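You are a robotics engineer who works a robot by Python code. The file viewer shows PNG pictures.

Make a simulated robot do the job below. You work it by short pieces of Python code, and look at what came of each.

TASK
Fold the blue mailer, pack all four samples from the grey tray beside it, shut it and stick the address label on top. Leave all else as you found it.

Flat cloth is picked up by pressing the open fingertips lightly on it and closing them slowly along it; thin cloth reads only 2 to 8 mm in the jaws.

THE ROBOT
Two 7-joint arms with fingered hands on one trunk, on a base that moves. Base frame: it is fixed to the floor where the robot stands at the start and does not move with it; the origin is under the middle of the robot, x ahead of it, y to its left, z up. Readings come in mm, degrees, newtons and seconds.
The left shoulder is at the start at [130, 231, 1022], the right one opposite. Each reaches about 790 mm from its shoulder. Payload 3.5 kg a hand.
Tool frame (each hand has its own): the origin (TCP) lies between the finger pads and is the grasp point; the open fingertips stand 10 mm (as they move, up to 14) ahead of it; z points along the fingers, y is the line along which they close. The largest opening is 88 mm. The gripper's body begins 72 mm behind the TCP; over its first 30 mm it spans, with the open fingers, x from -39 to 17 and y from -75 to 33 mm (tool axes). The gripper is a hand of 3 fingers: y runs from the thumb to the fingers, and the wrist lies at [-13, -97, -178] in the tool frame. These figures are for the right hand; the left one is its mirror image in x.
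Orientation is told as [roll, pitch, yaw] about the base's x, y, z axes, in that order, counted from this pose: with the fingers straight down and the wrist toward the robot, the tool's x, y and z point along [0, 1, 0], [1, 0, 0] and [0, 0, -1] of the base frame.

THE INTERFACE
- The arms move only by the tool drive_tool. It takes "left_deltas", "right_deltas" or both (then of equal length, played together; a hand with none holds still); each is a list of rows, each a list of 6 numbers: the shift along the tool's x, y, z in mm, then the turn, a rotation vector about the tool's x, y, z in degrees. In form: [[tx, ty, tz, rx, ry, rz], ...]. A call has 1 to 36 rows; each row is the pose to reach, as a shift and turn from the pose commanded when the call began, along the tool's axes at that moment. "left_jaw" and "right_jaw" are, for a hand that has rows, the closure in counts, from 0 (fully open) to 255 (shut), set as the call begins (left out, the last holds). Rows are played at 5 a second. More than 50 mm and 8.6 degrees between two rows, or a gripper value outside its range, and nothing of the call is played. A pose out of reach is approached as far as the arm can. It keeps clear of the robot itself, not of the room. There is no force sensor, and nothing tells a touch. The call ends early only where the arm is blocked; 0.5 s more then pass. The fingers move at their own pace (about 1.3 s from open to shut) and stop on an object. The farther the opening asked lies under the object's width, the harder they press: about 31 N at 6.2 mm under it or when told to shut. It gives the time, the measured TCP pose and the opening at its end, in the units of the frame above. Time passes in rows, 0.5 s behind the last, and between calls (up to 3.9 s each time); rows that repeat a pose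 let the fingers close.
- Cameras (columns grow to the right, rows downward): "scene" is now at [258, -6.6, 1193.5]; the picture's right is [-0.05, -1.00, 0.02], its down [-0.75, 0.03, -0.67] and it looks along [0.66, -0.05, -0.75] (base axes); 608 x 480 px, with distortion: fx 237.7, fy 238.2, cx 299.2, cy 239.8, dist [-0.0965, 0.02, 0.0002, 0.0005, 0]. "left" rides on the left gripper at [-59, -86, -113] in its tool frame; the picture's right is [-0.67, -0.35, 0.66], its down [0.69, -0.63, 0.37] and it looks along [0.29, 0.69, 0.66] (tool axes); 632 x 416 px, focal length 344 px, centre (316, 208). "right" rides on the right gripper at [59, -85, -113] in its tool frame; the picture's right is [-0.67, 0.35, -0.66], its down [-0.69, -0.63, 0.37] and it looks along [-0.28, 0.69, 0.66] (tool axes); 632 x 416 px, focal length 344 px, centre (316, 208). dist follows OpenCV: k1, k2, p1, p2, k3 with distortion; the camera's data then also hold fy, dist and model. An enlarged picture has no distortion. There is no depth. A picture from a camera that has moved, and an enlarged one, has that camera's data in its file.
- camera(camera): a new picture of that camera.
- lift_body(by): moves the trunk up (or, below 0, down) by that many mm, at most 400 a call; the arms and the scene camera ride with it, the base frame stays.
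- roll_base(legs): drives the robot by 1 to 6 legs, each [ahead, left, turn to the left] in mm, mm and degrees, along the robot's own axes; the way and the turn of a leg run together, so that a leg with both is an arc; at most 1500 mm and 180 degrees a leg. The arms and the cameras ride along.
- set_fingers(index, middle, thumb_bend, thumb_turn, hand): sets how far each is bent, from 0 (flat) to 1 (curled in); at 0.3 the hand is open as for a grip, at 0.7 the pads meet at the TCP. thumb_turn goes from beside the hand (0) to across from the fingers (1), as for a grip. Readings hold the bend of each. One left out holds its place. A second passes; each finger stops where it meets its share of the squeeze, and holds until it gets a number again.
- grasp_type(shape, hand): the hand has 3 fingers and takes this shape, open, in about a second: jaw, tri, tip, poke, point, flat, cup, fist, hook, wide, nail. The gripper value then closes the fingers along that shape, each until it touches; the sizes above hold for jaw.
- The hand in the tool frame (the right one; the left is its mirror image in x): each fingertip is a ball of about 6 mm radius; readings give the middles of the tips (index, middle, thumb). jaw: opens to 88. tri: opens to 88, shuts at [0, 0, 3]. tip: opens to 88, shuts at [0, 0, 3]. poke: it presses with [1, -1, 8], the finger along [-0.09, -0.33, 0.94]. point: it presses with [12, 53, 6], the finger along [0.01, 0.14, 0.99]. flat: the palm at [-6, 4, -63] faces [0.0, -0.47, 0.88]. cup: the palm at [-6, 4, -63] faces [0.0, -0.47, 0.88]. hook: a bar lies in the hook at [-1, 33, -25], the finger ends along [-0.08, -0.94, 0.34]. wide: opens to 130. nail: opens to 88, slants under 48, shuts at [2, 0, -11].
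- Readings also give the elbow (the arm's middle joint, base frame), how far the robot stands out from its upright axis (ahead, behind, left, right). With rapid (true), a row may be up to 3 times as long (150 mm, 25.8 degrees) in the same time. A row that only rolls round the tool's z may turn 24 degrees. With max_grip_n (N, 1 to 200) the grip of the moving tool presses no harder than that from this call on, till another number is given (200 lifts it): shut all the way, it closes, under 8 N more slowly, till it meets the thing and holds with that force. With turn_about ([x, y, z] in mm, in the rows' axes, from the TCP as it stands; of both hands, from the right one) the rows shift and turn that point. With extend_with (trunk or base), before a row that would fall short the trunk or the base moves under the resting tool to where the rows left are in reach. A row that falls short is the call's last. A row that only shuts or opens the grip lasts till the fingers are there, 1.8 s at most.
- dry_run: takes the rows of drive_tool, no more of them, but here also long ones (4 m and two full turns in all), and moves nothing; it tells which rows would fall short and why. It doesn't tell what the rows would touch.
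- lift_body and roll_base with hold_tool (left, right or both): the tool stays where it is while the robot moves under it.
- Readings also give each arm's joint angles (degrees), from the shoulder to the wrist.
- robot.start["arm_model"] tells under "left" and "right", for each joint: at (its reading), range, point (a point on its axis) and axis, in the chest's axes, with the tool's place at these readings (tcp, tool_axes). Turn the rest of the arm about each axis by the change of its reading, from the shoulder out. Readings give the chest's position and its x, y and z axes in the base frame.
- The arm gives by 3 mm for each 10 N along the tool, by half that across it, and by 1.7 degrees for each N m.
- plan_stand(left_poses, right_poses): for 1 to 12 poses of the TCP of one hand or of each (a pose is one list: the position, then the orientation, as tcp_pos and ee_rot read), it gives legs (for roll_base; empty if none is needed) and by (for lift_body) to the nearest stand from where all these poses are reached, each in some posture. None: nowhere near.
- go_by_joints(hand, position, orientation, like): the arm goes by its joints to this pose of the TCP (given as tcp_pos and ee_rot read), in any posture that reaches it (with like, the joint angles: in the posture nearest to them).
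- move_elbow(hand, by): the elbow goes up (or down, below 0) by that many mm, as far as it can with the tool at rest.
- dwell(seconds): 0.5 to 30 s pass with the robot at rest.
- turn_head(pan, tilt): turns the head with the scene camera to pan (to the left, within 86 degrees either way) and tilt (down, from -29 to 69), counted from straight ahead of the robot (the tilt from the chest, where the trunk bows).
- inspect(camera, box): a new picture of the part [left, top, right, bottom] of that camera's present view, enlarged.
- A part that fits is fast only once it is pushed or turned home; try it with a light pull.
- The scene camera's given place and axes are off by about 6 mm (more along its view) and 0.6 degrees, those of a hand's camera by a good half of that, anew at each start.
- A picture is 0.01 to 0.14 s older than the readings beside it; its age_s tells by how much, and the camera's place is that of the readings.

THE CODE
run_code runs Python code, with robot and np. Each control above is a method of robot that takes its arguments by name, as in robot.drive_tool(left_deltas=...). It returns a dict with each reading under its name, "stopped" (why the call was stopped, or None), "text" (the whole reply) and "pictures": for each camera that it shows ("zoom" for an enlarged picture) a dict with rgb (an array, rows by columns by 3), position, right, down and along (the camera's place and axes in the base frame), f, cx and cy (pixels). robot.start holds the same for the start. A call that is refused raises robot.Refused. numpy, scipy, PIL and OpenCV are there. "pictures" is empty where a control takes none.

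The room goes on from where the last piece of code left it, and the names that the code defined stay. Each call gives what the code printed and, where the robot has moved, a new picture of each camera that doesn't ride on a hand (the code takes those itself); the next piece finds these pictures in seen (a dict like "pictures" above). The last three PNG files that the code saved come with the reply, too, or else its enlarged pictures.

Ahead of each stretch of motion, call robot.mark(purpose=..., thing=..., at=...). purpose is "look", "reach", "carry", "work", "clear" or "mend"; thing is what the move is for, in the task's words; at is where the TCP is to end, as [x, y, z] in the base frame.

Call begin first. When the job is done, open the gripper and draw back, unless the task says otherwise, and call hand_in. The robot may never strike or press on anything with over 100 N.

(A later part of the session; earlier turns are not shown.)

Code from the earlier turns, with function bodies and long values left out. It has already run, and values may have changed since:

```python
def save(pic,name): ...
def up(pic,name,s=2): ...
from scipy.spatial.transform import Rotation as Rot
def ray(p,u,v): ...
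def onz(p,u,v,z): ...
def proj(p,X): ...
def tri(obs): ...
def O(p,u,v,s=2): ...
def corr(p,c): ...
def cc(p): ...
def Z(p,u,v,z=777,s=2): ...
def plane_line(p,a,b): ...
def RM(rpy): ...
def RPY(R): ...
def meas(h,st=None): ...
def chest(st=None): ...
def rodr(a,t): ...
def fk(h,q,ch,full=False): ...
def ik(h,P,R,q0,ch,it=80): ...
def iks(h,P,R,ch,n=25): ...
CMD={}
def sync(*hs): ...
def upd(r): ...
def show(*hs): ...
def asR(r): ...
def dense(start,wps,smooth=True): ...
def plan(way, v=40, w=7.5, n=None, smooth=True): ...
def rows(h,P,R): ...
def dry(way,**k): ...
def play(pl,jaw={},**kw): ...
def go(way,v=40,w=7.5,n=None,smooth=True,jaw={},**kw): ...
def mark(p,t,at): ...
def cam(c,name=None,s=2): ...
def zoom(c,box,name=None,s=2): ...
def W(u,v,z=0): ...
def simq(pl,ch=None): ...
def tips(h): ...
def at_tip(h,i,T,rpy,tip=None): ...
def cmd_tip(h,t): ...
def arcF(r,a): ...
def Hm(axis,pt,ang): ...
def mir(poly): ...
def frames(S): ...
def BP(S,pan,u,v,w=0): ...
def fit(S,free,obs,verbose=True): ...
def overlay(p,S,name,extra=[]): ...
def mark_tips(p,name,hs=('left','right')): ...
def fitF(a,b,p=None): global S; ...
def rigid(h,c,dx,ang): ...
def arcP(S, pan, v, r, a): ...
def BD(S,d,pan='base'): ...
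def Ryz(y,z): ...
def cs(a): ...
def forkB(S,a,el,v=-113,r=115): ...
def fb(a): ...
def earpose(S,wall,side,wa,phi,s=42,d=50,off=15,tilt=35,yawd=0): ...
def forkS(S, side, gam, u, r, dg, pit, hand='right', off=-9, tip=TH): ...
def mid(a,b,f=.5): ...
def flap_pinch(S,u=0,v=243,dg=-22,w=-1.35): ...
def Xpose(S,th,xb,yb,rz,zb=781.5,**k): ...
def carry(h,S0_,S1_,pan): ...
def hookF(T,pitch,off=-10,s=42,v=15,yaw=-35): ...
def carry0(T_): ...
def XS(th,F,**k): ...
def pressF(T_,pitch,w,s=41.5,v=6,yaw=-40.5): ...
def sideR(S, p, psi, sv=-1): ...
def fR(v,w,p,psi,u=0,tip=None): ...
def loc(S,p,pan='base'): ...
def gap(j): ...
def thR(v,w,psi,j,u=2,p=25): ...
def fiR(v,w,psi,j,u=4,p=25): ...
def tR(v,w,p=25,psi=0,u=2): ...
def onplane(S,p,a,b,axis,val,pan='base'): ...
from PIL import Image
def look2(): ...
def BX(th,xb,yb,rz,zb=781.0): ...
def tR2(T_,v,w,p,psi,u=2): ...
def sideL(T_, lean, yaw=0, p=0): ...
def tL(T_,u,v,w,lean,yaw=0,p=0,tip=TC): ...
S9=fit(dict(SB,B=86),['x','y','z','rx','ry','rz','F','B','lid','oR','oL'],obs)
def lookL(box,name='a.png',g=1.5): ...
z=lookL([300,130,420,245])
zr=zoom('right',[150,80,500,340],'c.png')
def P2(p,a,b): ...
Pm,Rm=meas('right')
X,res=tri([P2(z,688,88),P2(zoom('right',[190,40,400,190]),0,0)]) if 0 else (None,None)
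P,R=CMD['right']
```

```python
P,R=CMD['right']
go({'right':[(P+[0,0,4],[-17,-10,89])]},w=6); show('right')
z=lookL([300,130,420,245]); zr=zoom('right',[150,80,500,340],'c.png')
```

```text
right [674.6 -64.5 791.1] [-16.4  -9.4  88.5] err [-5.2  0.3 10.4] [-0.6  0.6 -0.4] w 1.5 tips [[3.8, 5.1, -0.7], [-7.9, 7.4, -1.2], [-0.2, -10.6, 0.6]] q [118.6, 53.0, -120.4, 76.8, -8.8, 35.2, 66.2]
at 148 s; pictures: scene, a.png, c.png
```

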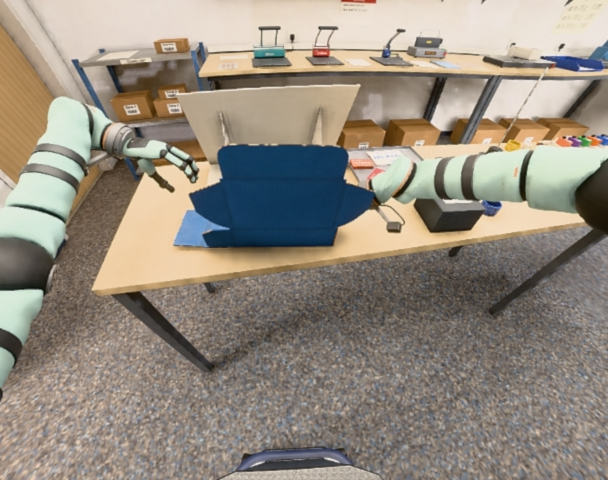

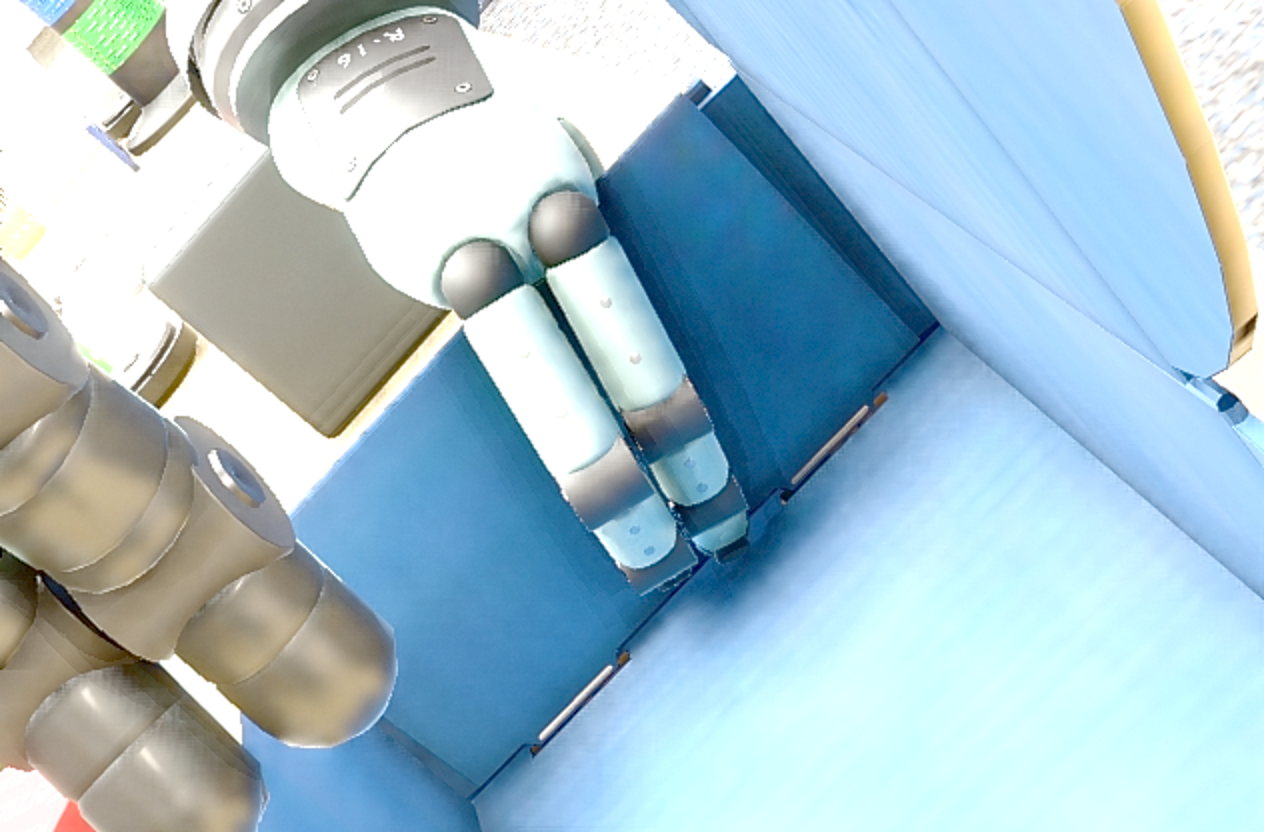

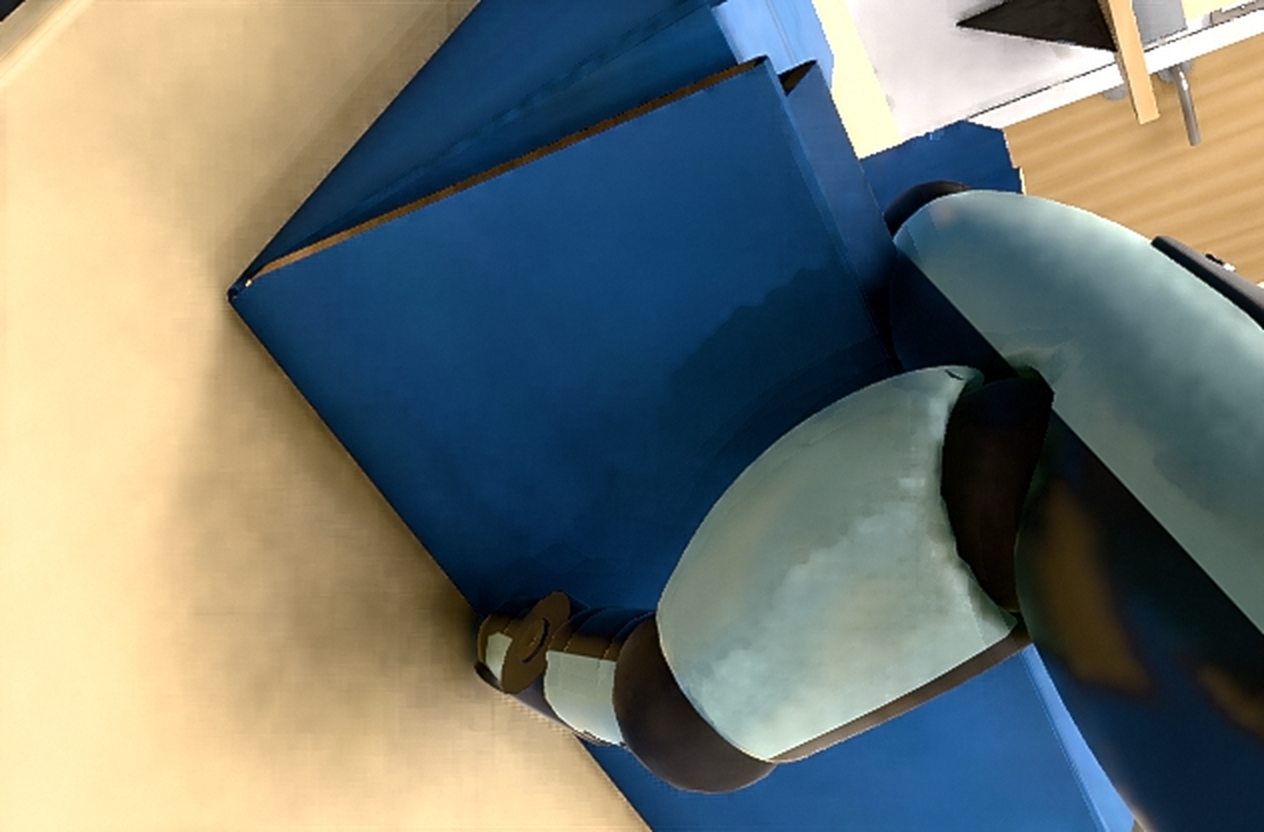

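```python
P,R=CMD['right']
go({'right':[(P+[1,0,-2],[-27,-7.5,89])]},w=4); show('right')
z=lookL([300,130,420,245]); zr=zoom('right',[150,80,500,340],'c.png')
```

```text
right [675.7 -64.3 791.6] [-24.8  -7.1  88.3] err [-5.1  0.5 12.9] [-0.3  2.2 -0.4] w 1.8 tips [[4.6, 4.1, -0.6], [-8.8, 6.1, -1.5], [0.8, -11.7, 0.8]] q [119.9, 55.4, -120.6, 84.8, -7.8, 21.0, 66.8]
at 149 s; pictures: scene, a.png, c.png
```

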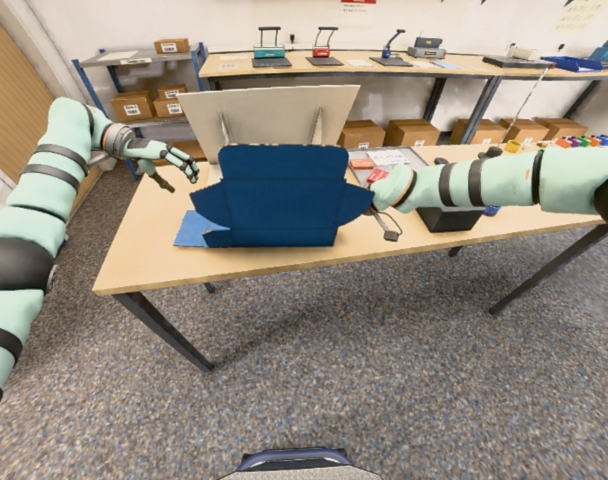

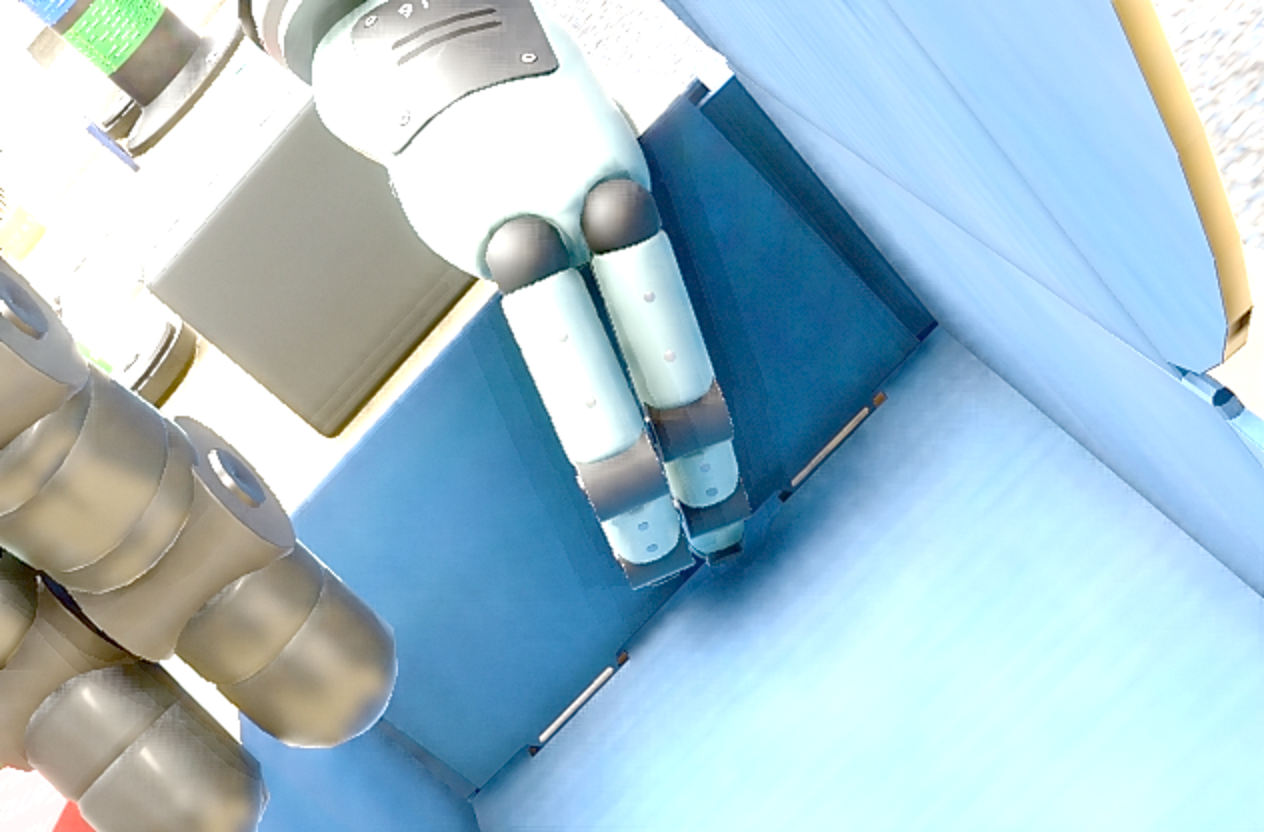

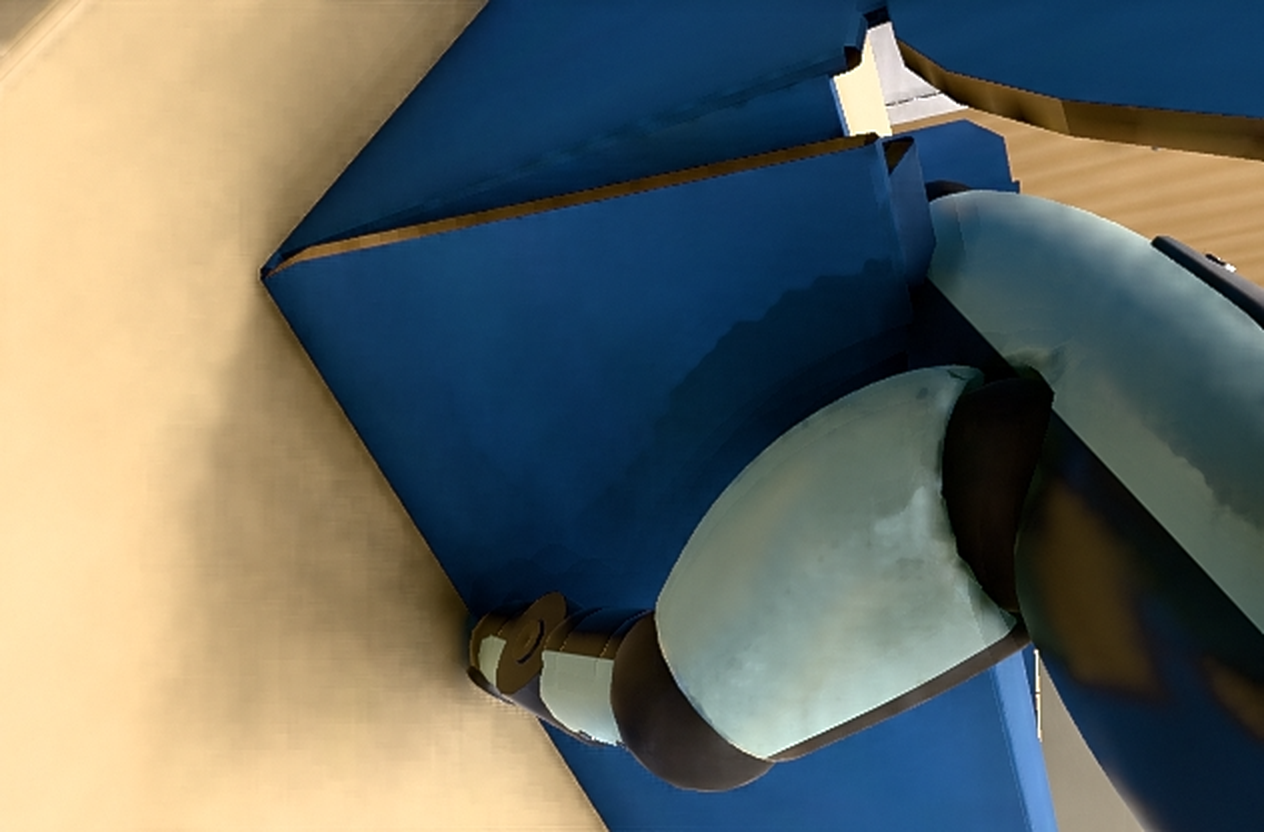

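```python
z=lookL([372,168,412,204],'a.png'); z=lookL([355,130,395,166],'b.png'); L10=cam('left'); overlay(L10,S9,'c.png')
```

```text
at 149 s; pictures: a.png, b.png, c.png
```

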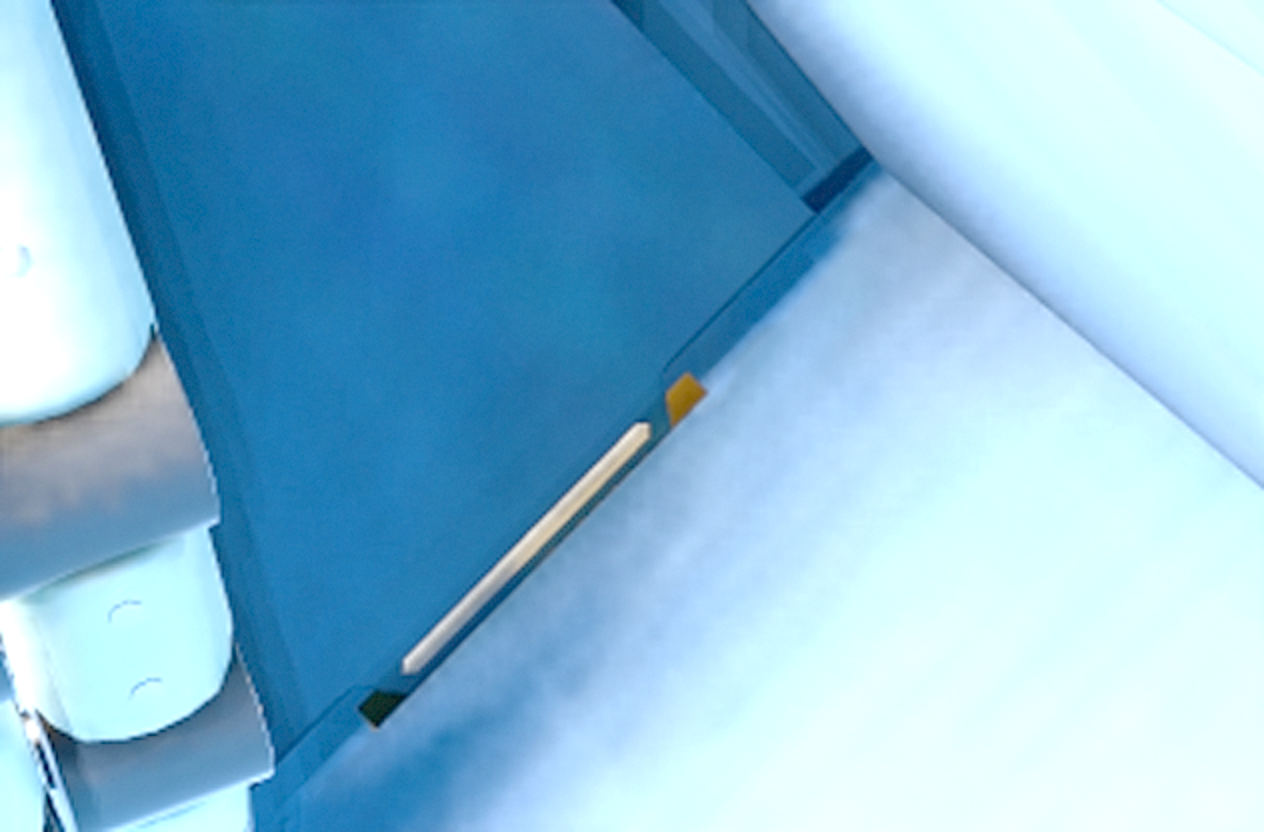

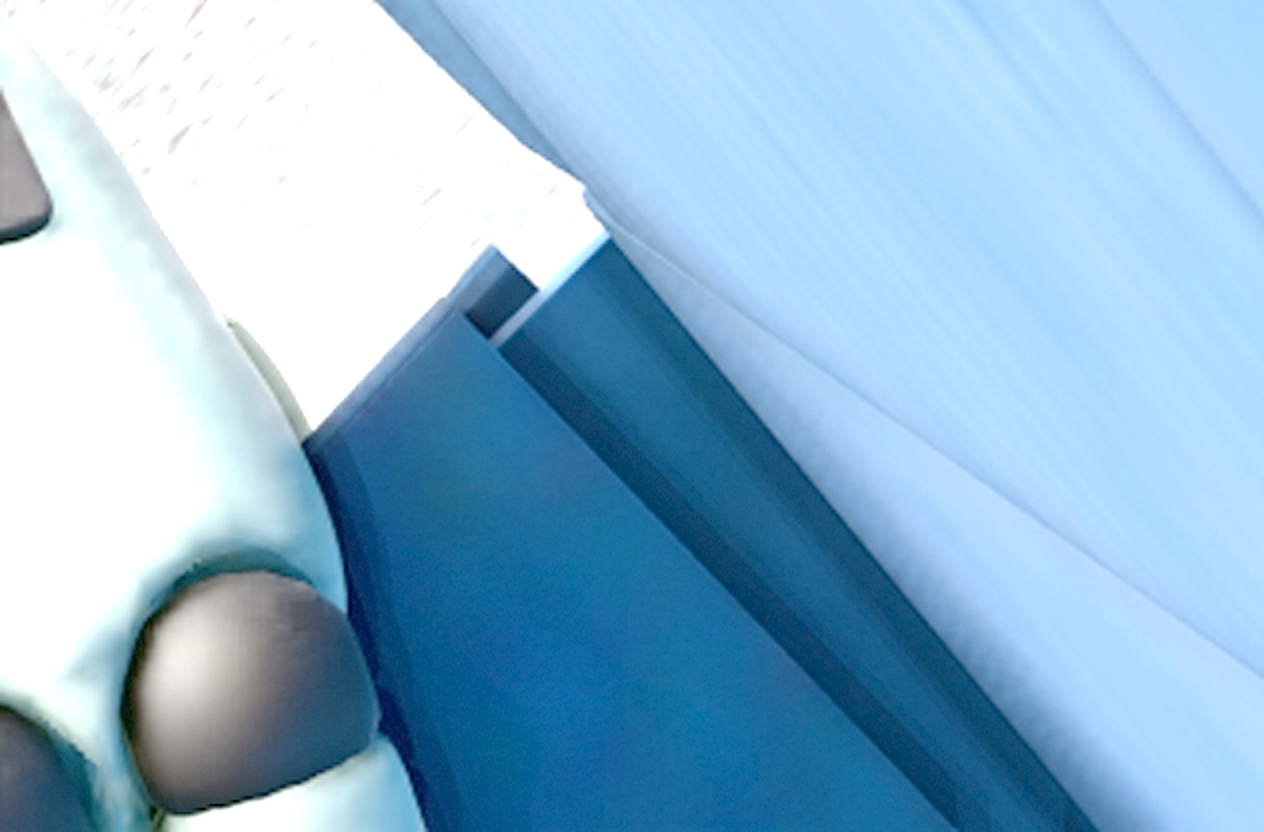

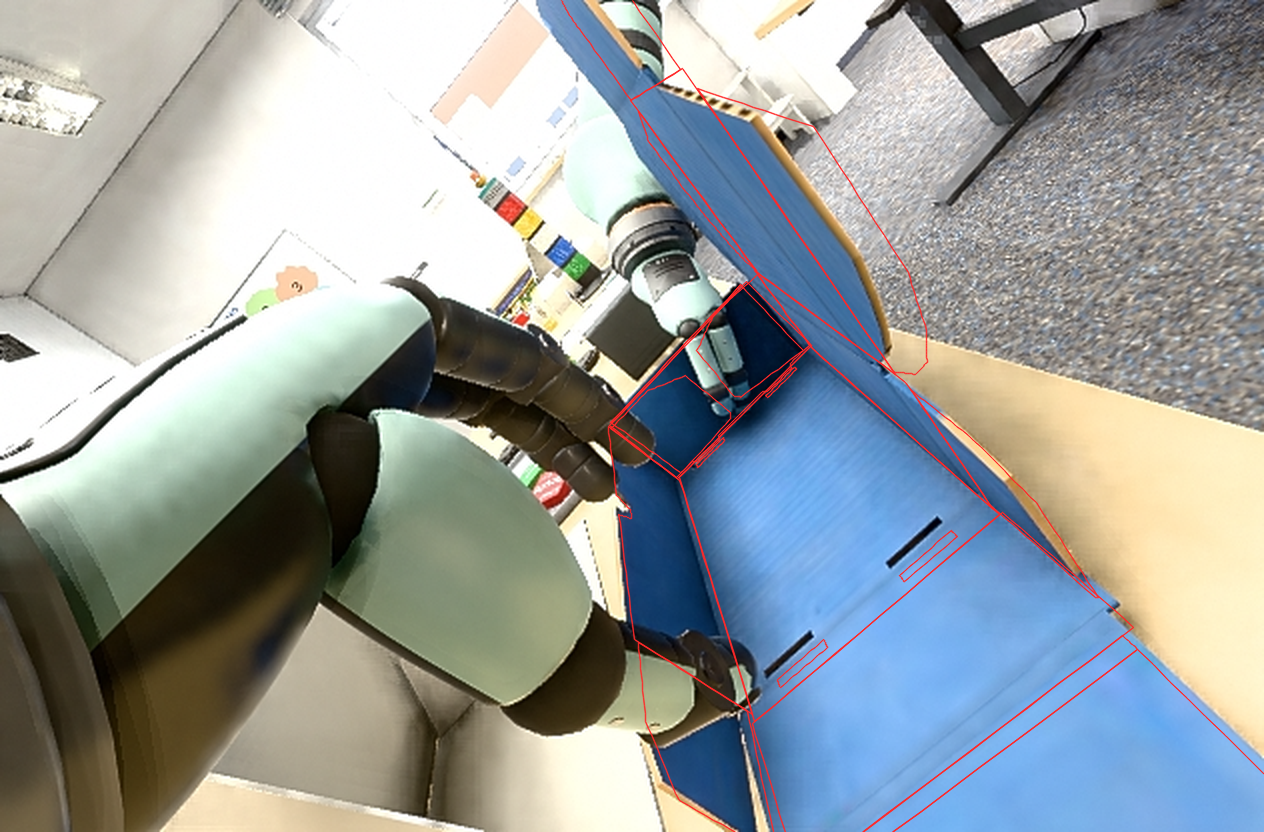

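```python
P,R=CMD['right']
go({'right':[(P+[0,1,-4],[-29.5,-6,89])]},v=2,w=2); show('right')
z=lookL([372,168,412,204],'a.png'); z=lookL([355,130,395,166],'b.png'); z=lookL([300,130,420,245],'c.png')
```

```text
right [676.2 -63.3 791.2] [-26.9  -5.5  88. ] err [-4.6  0.5 16.5] [-0.4  2.6 -0.7] w 1.8 tips [[4.2, 4.1, -0.4], [-8.2, 4.9, -2.8], [0.4, -12.8, 2.2]] q [121.1, 54.9, -122.0, 86.3, -7.3, 17.3, 67.5]
at 150 s; pictures: scene, a.png, b.png, c.png
```

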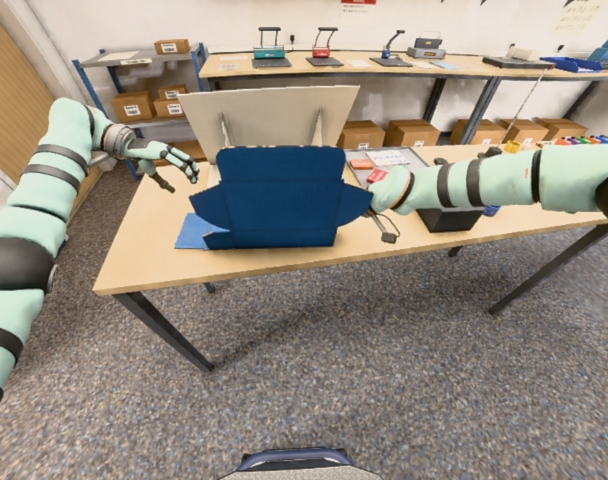

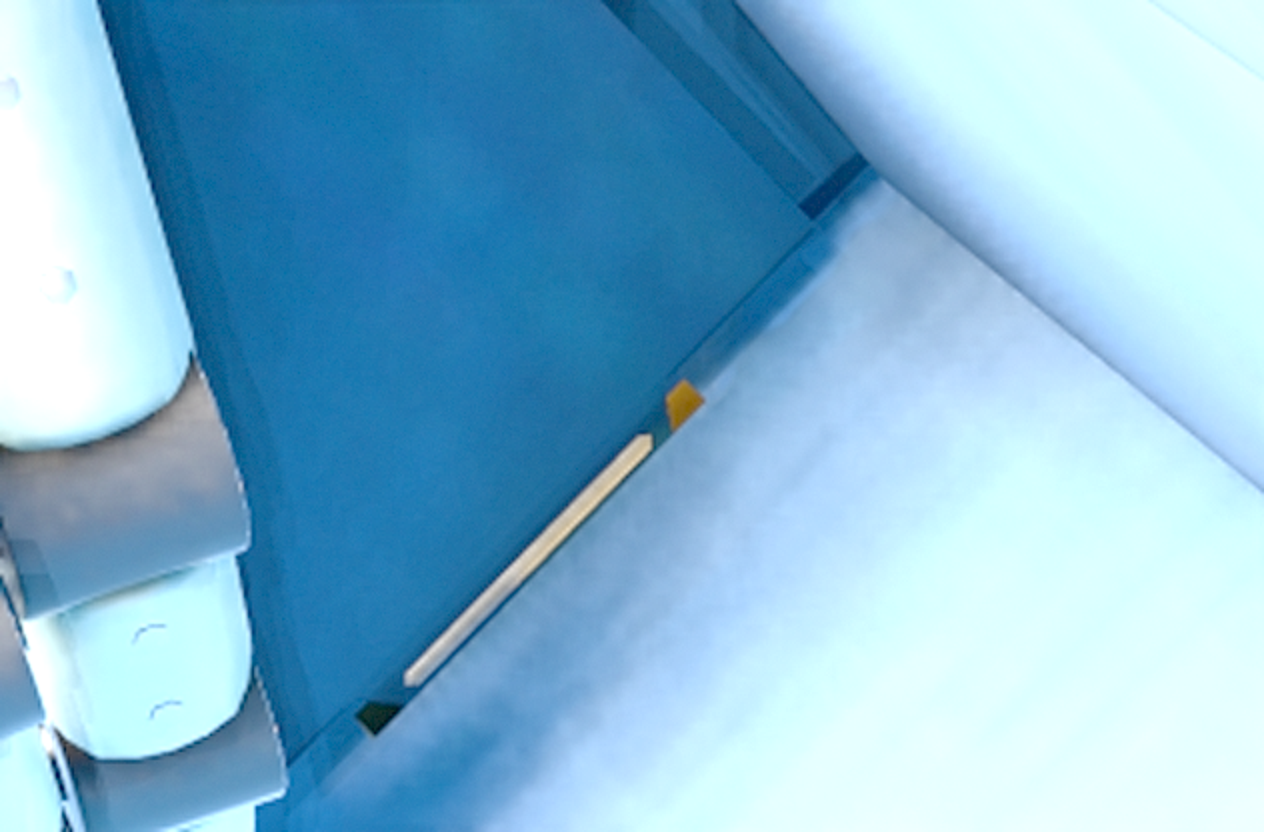

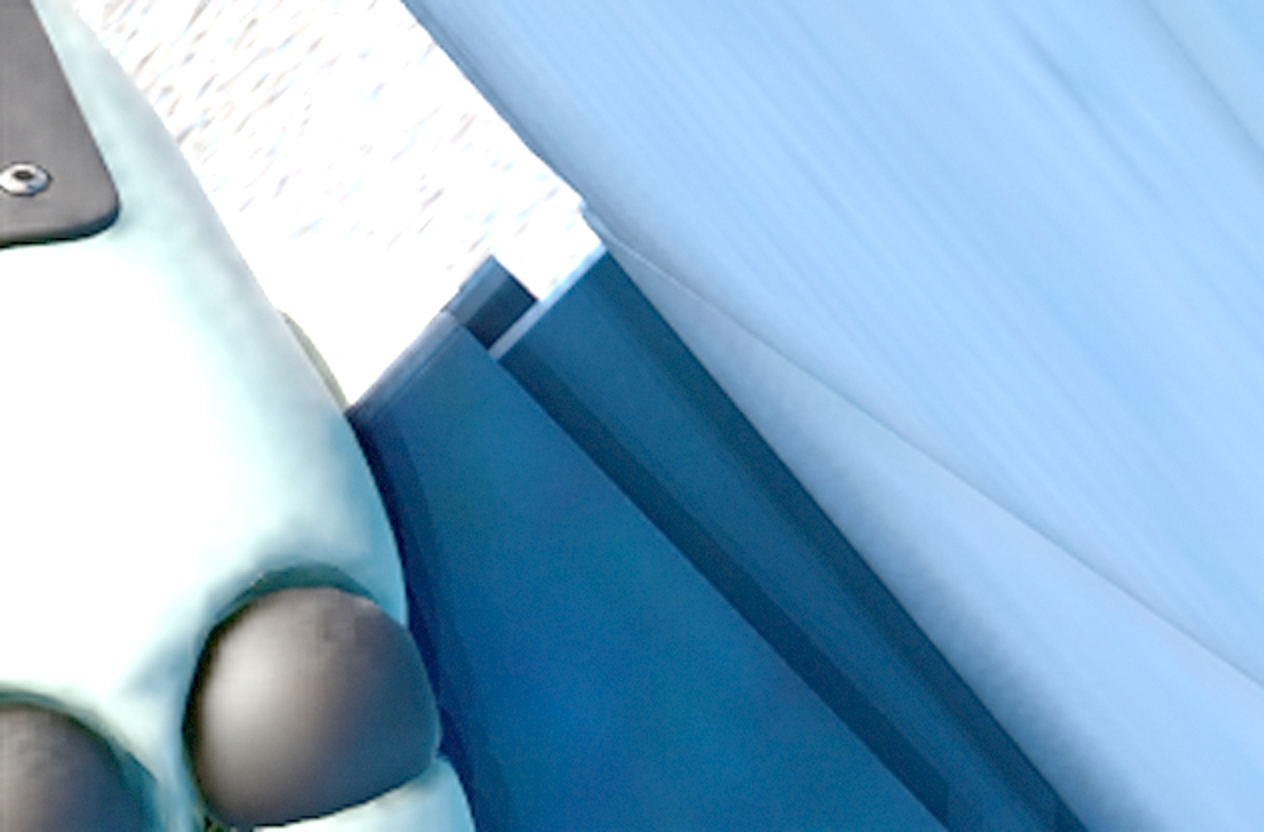

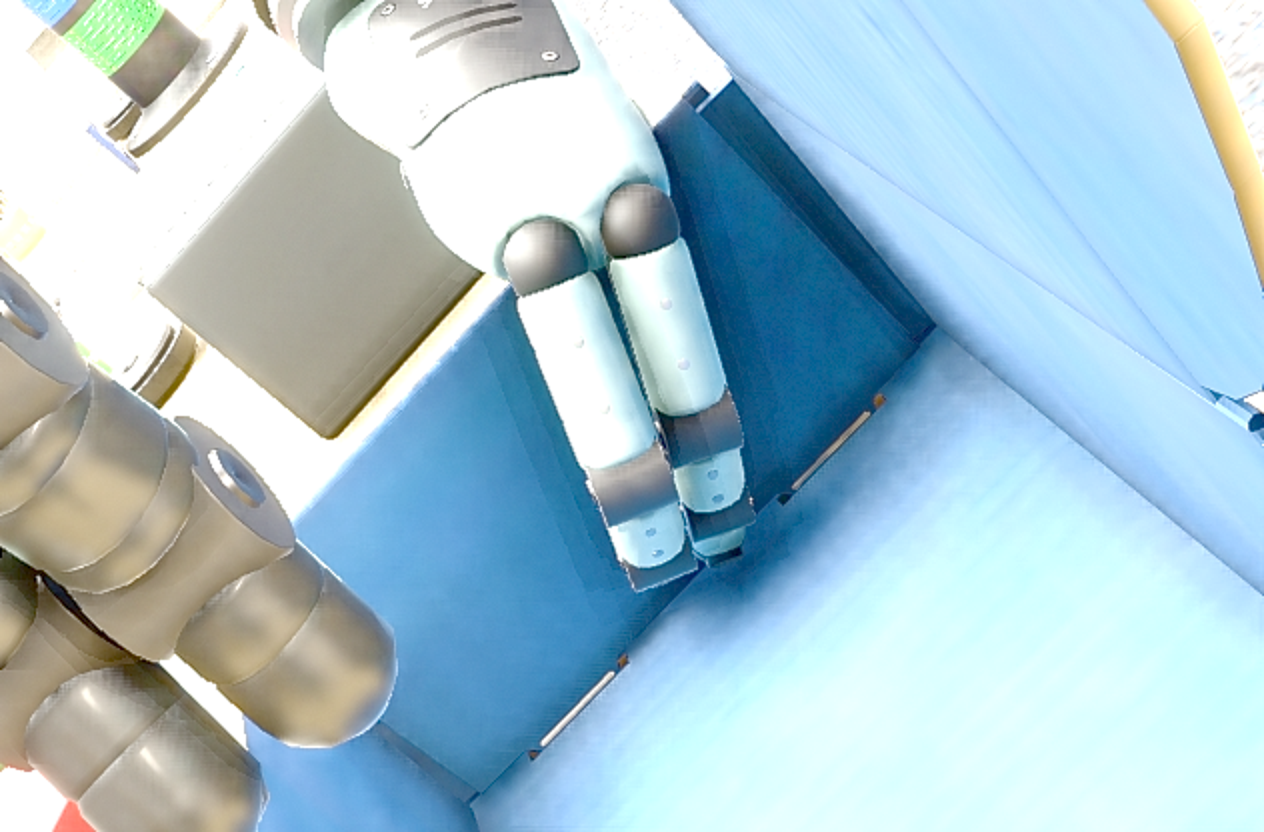

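```python
za=lookL([372,168,412,204],'a.png')
s1=onplane(S9,za,705,402,2,0);s2=onplane(S9,za,375,738,2,0);print(s1,s2)
print('far slot corner',onplane(S9,za,686,379,2,0))
for dv in (1,2): print(onplane(S9,za,812,219,1,s1[1]-dv),onplane(S9,za,650,440,1,s1[1]-dv),onplane(S9,za,408,682,1,s1[1]-dv))
zr=zoom('right',[370,95,440,160]);a=zr['rgb'].astype(float);Image.fromarray((np.clip(a/255*1.5,0,1)**0.55*255).astype('uint8')).resize((1264,832),Image.BICUBIC).save('b.png')
zs=zoom('scene',[322,215,346,250]);a=zs['rgb'].astype(float);Image.fromarray((np.clip(a/255*1.2,0,1)**0.55*255).astype('uint8')).resize((1216,960),Image.BICUBIC).save('c.png')
```

```text
[ -46.  -103.8    0. ] [ -18.2 -103.    -0. ]
far slot corner [ -46. -108.    0.]
[ -57.9 -104.8    3.1] [ -42.1 -104.8    0.3] [ -21.8 -104.8    0.3]
[ -57.9 -105.8    2.6] [ -42.1 -105.8   -0.2] [ -21.7 -105.8   -0.2]
at 150 s; pictures: a.png, b.png, c.png
```

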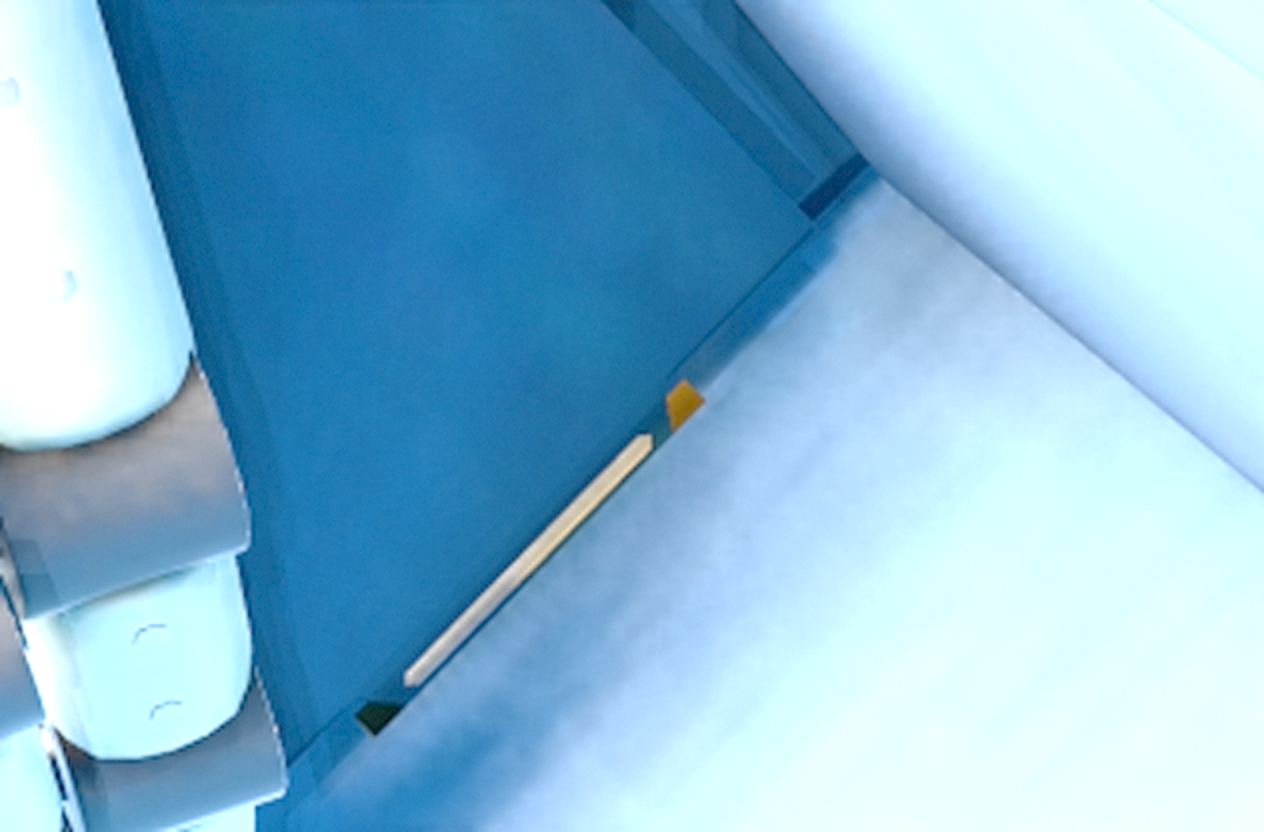

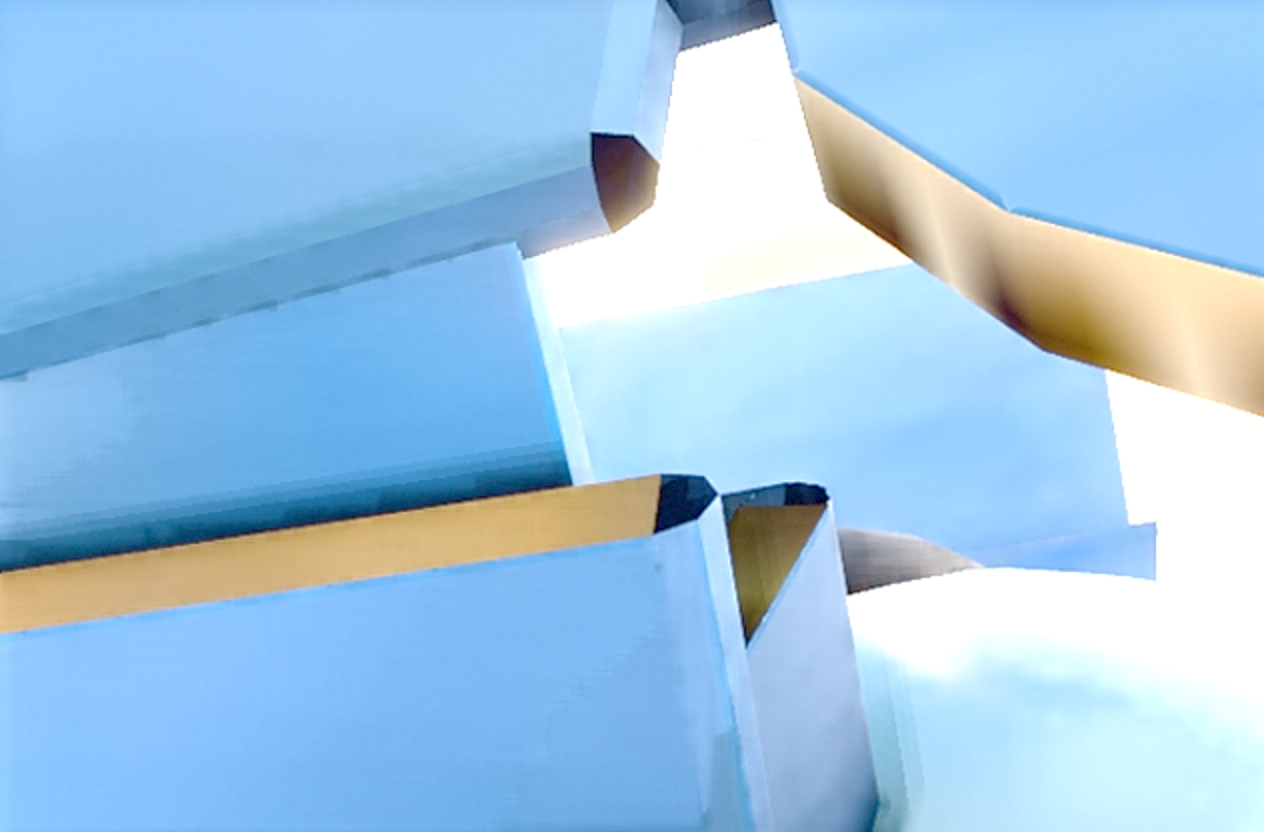

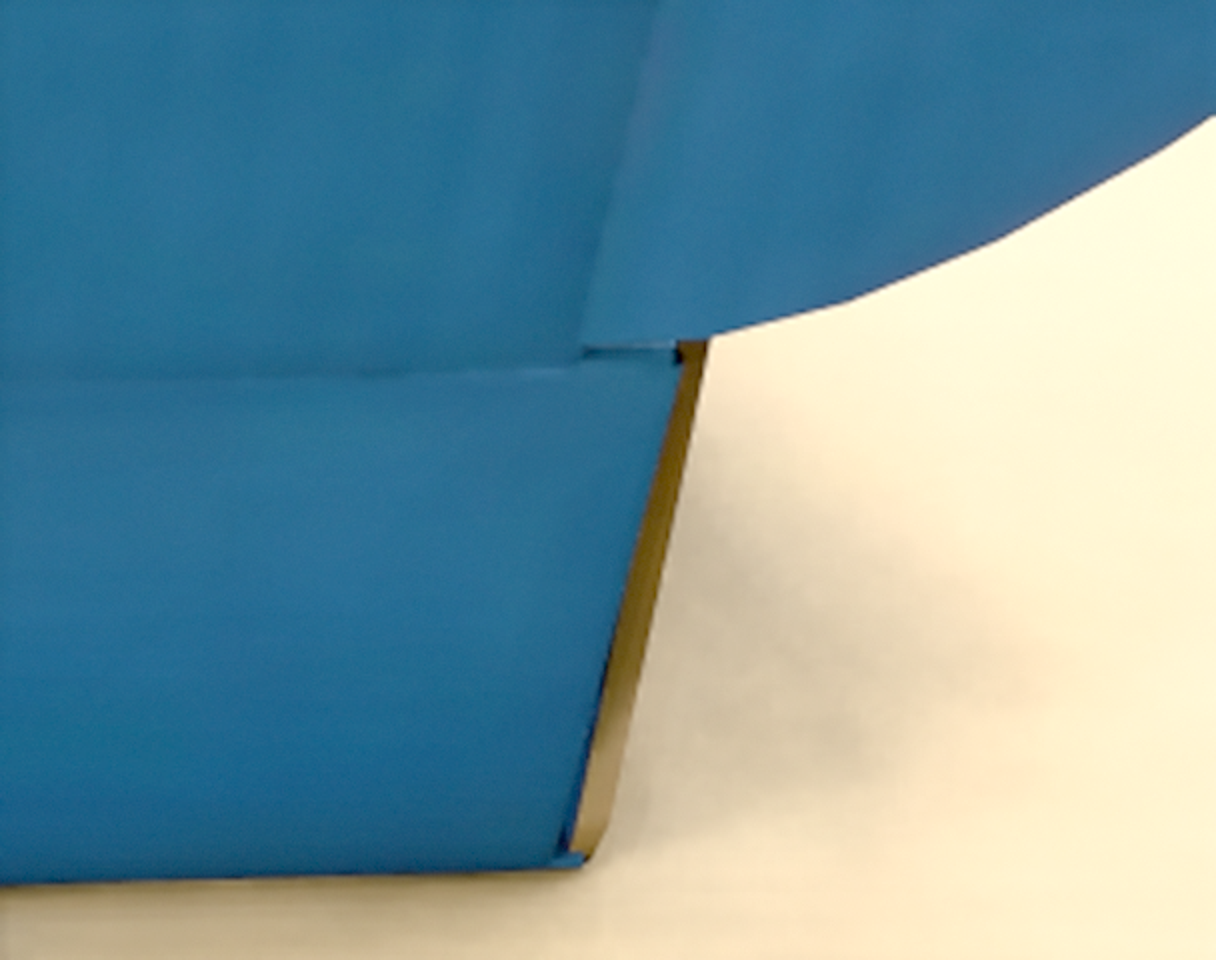

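```python
P,R=CMD['right']
go({'right':[(P+[0,0,0.5],[-33.5,-5,89])]},v=2,w=2); show('right')
za=lookL([372,168,412,204],'a.png')
def lookR(box,name='b.png',g=1.5):
    z=zoom('right',box);a=z['rgb'].astype(float);Image.fromarray((np.clip(a/255*g,0,1)**0.55*255).astype('uint8')).resize((1264,832),Image.BICUBIC).save(name);return z
zr=lookR([370,95,440,160])
```

```text
right [676.9 -63.  793.6] [-29.9  -4.5  88. ] err [-3.9  0.8 18.4] [-0.4  3.6 -0.7] w 1.8 tips [[4.2, 4.1, -0.4], [-8.2, 4.9, -2.8], [0.9, -12.9, 2.6]] q [121.8, 55.4, -122.5, 88.9, -6.8, 12.5, 67.3]
at 151 s; pictures: scene, a.png, b.png
```

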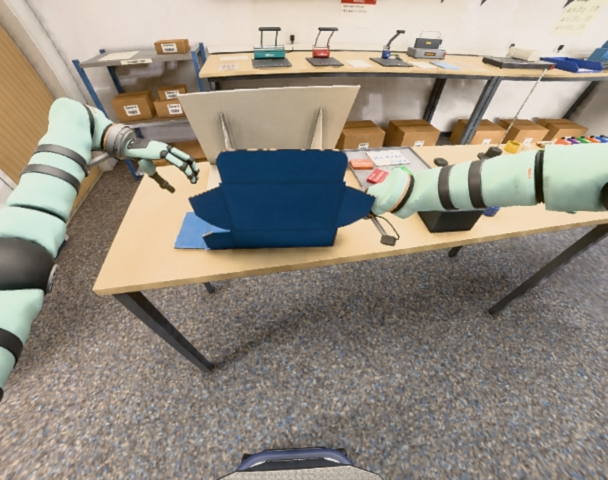

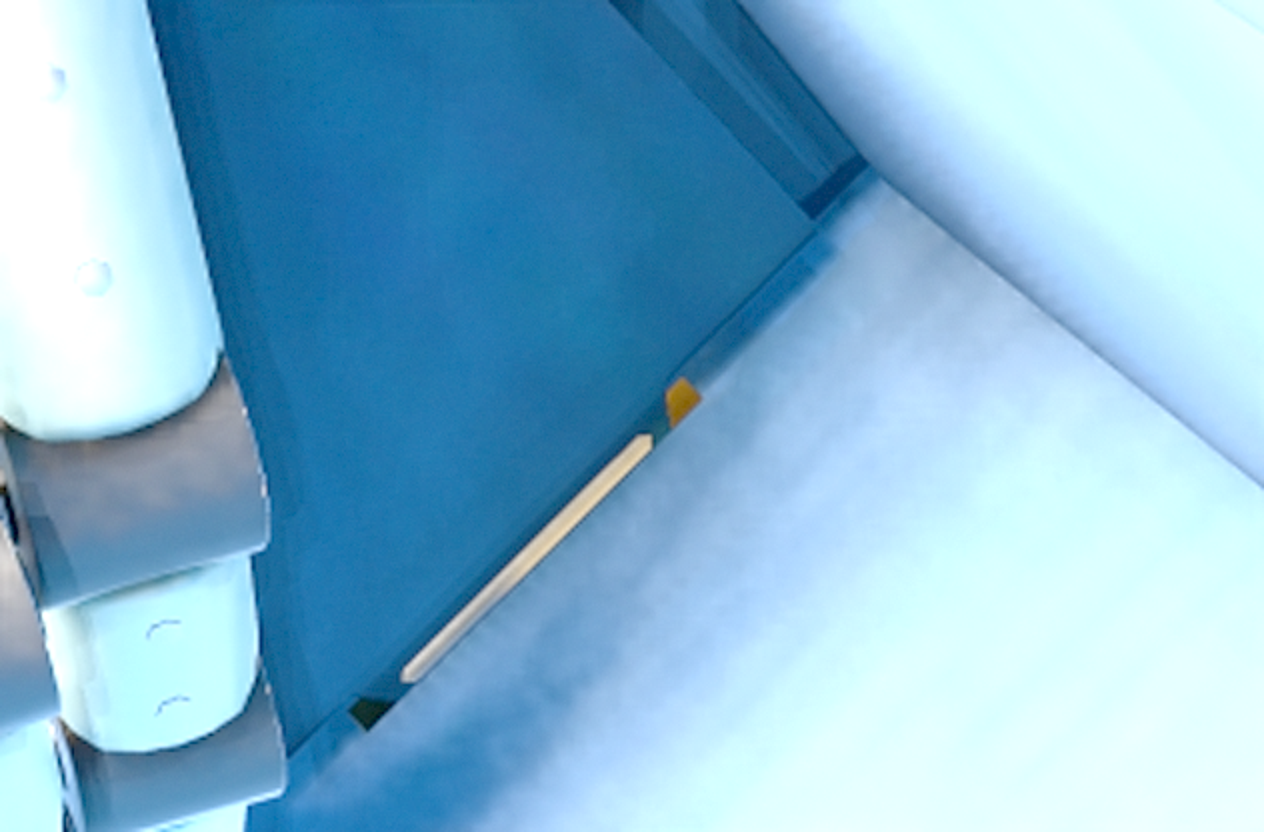

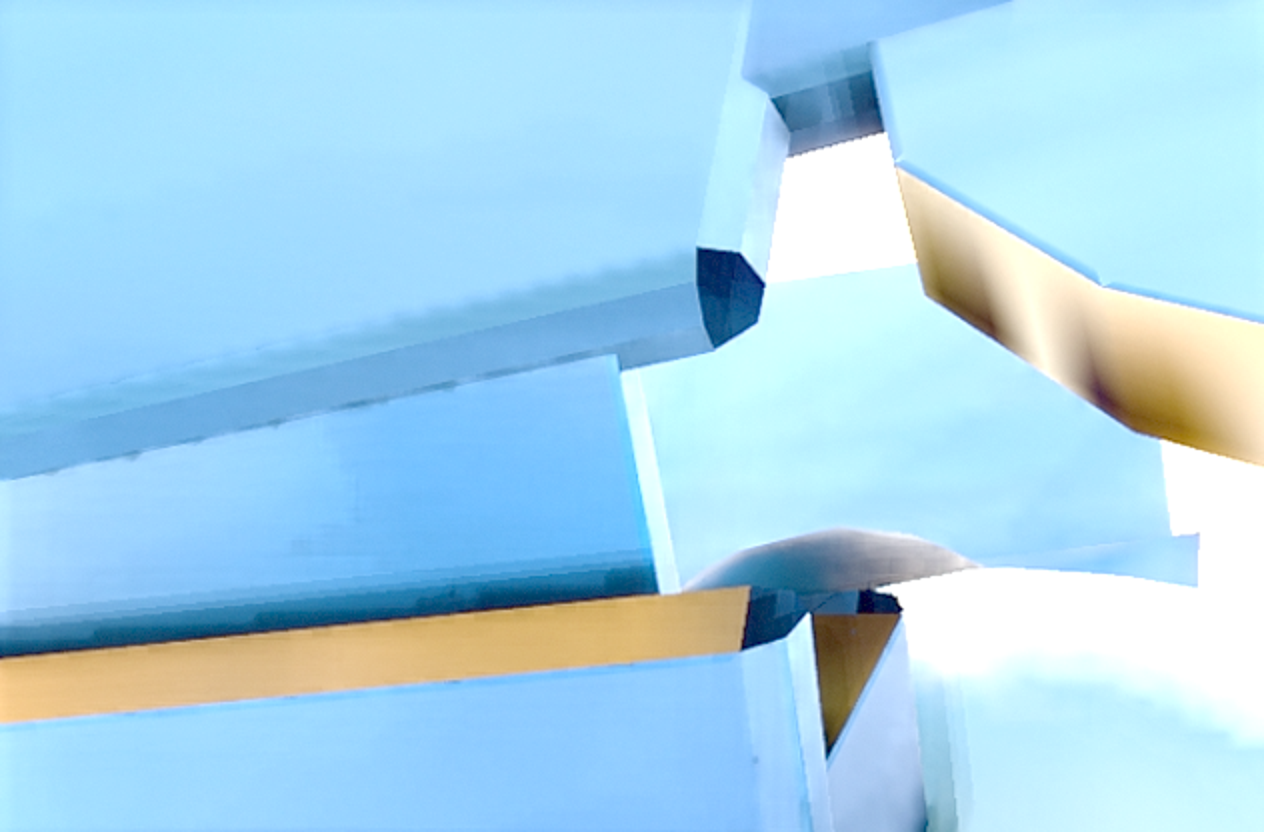

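```python
P,R=CMD['right']
mark('work','blue mailer',[679,-64,788])
go({'right':[([679.5,-64,787.5],[-16,-6,89])]},v=4,w=6); show('right')
za=lookL([372,168,412,204],'a.png'); z=lookL([300,130,420,245],'c.png')
```

```text
right [676.8 -64.5 791.3] [-15.9  -5.6  88.9] err [-2.7 -0.5  3.8] [-0.4  0.1 -0.1] w 2.1 tips [[4.2, 4.1, -0.4], [-8.2, 4.9, -2.8], [-0.4, -12.2, 1.2]] q [122.6, 50.5, -125.1, 76.5, -9.2, 35.6, 68.4]
at 152 s; pictures: scene, a.png, c.png
```

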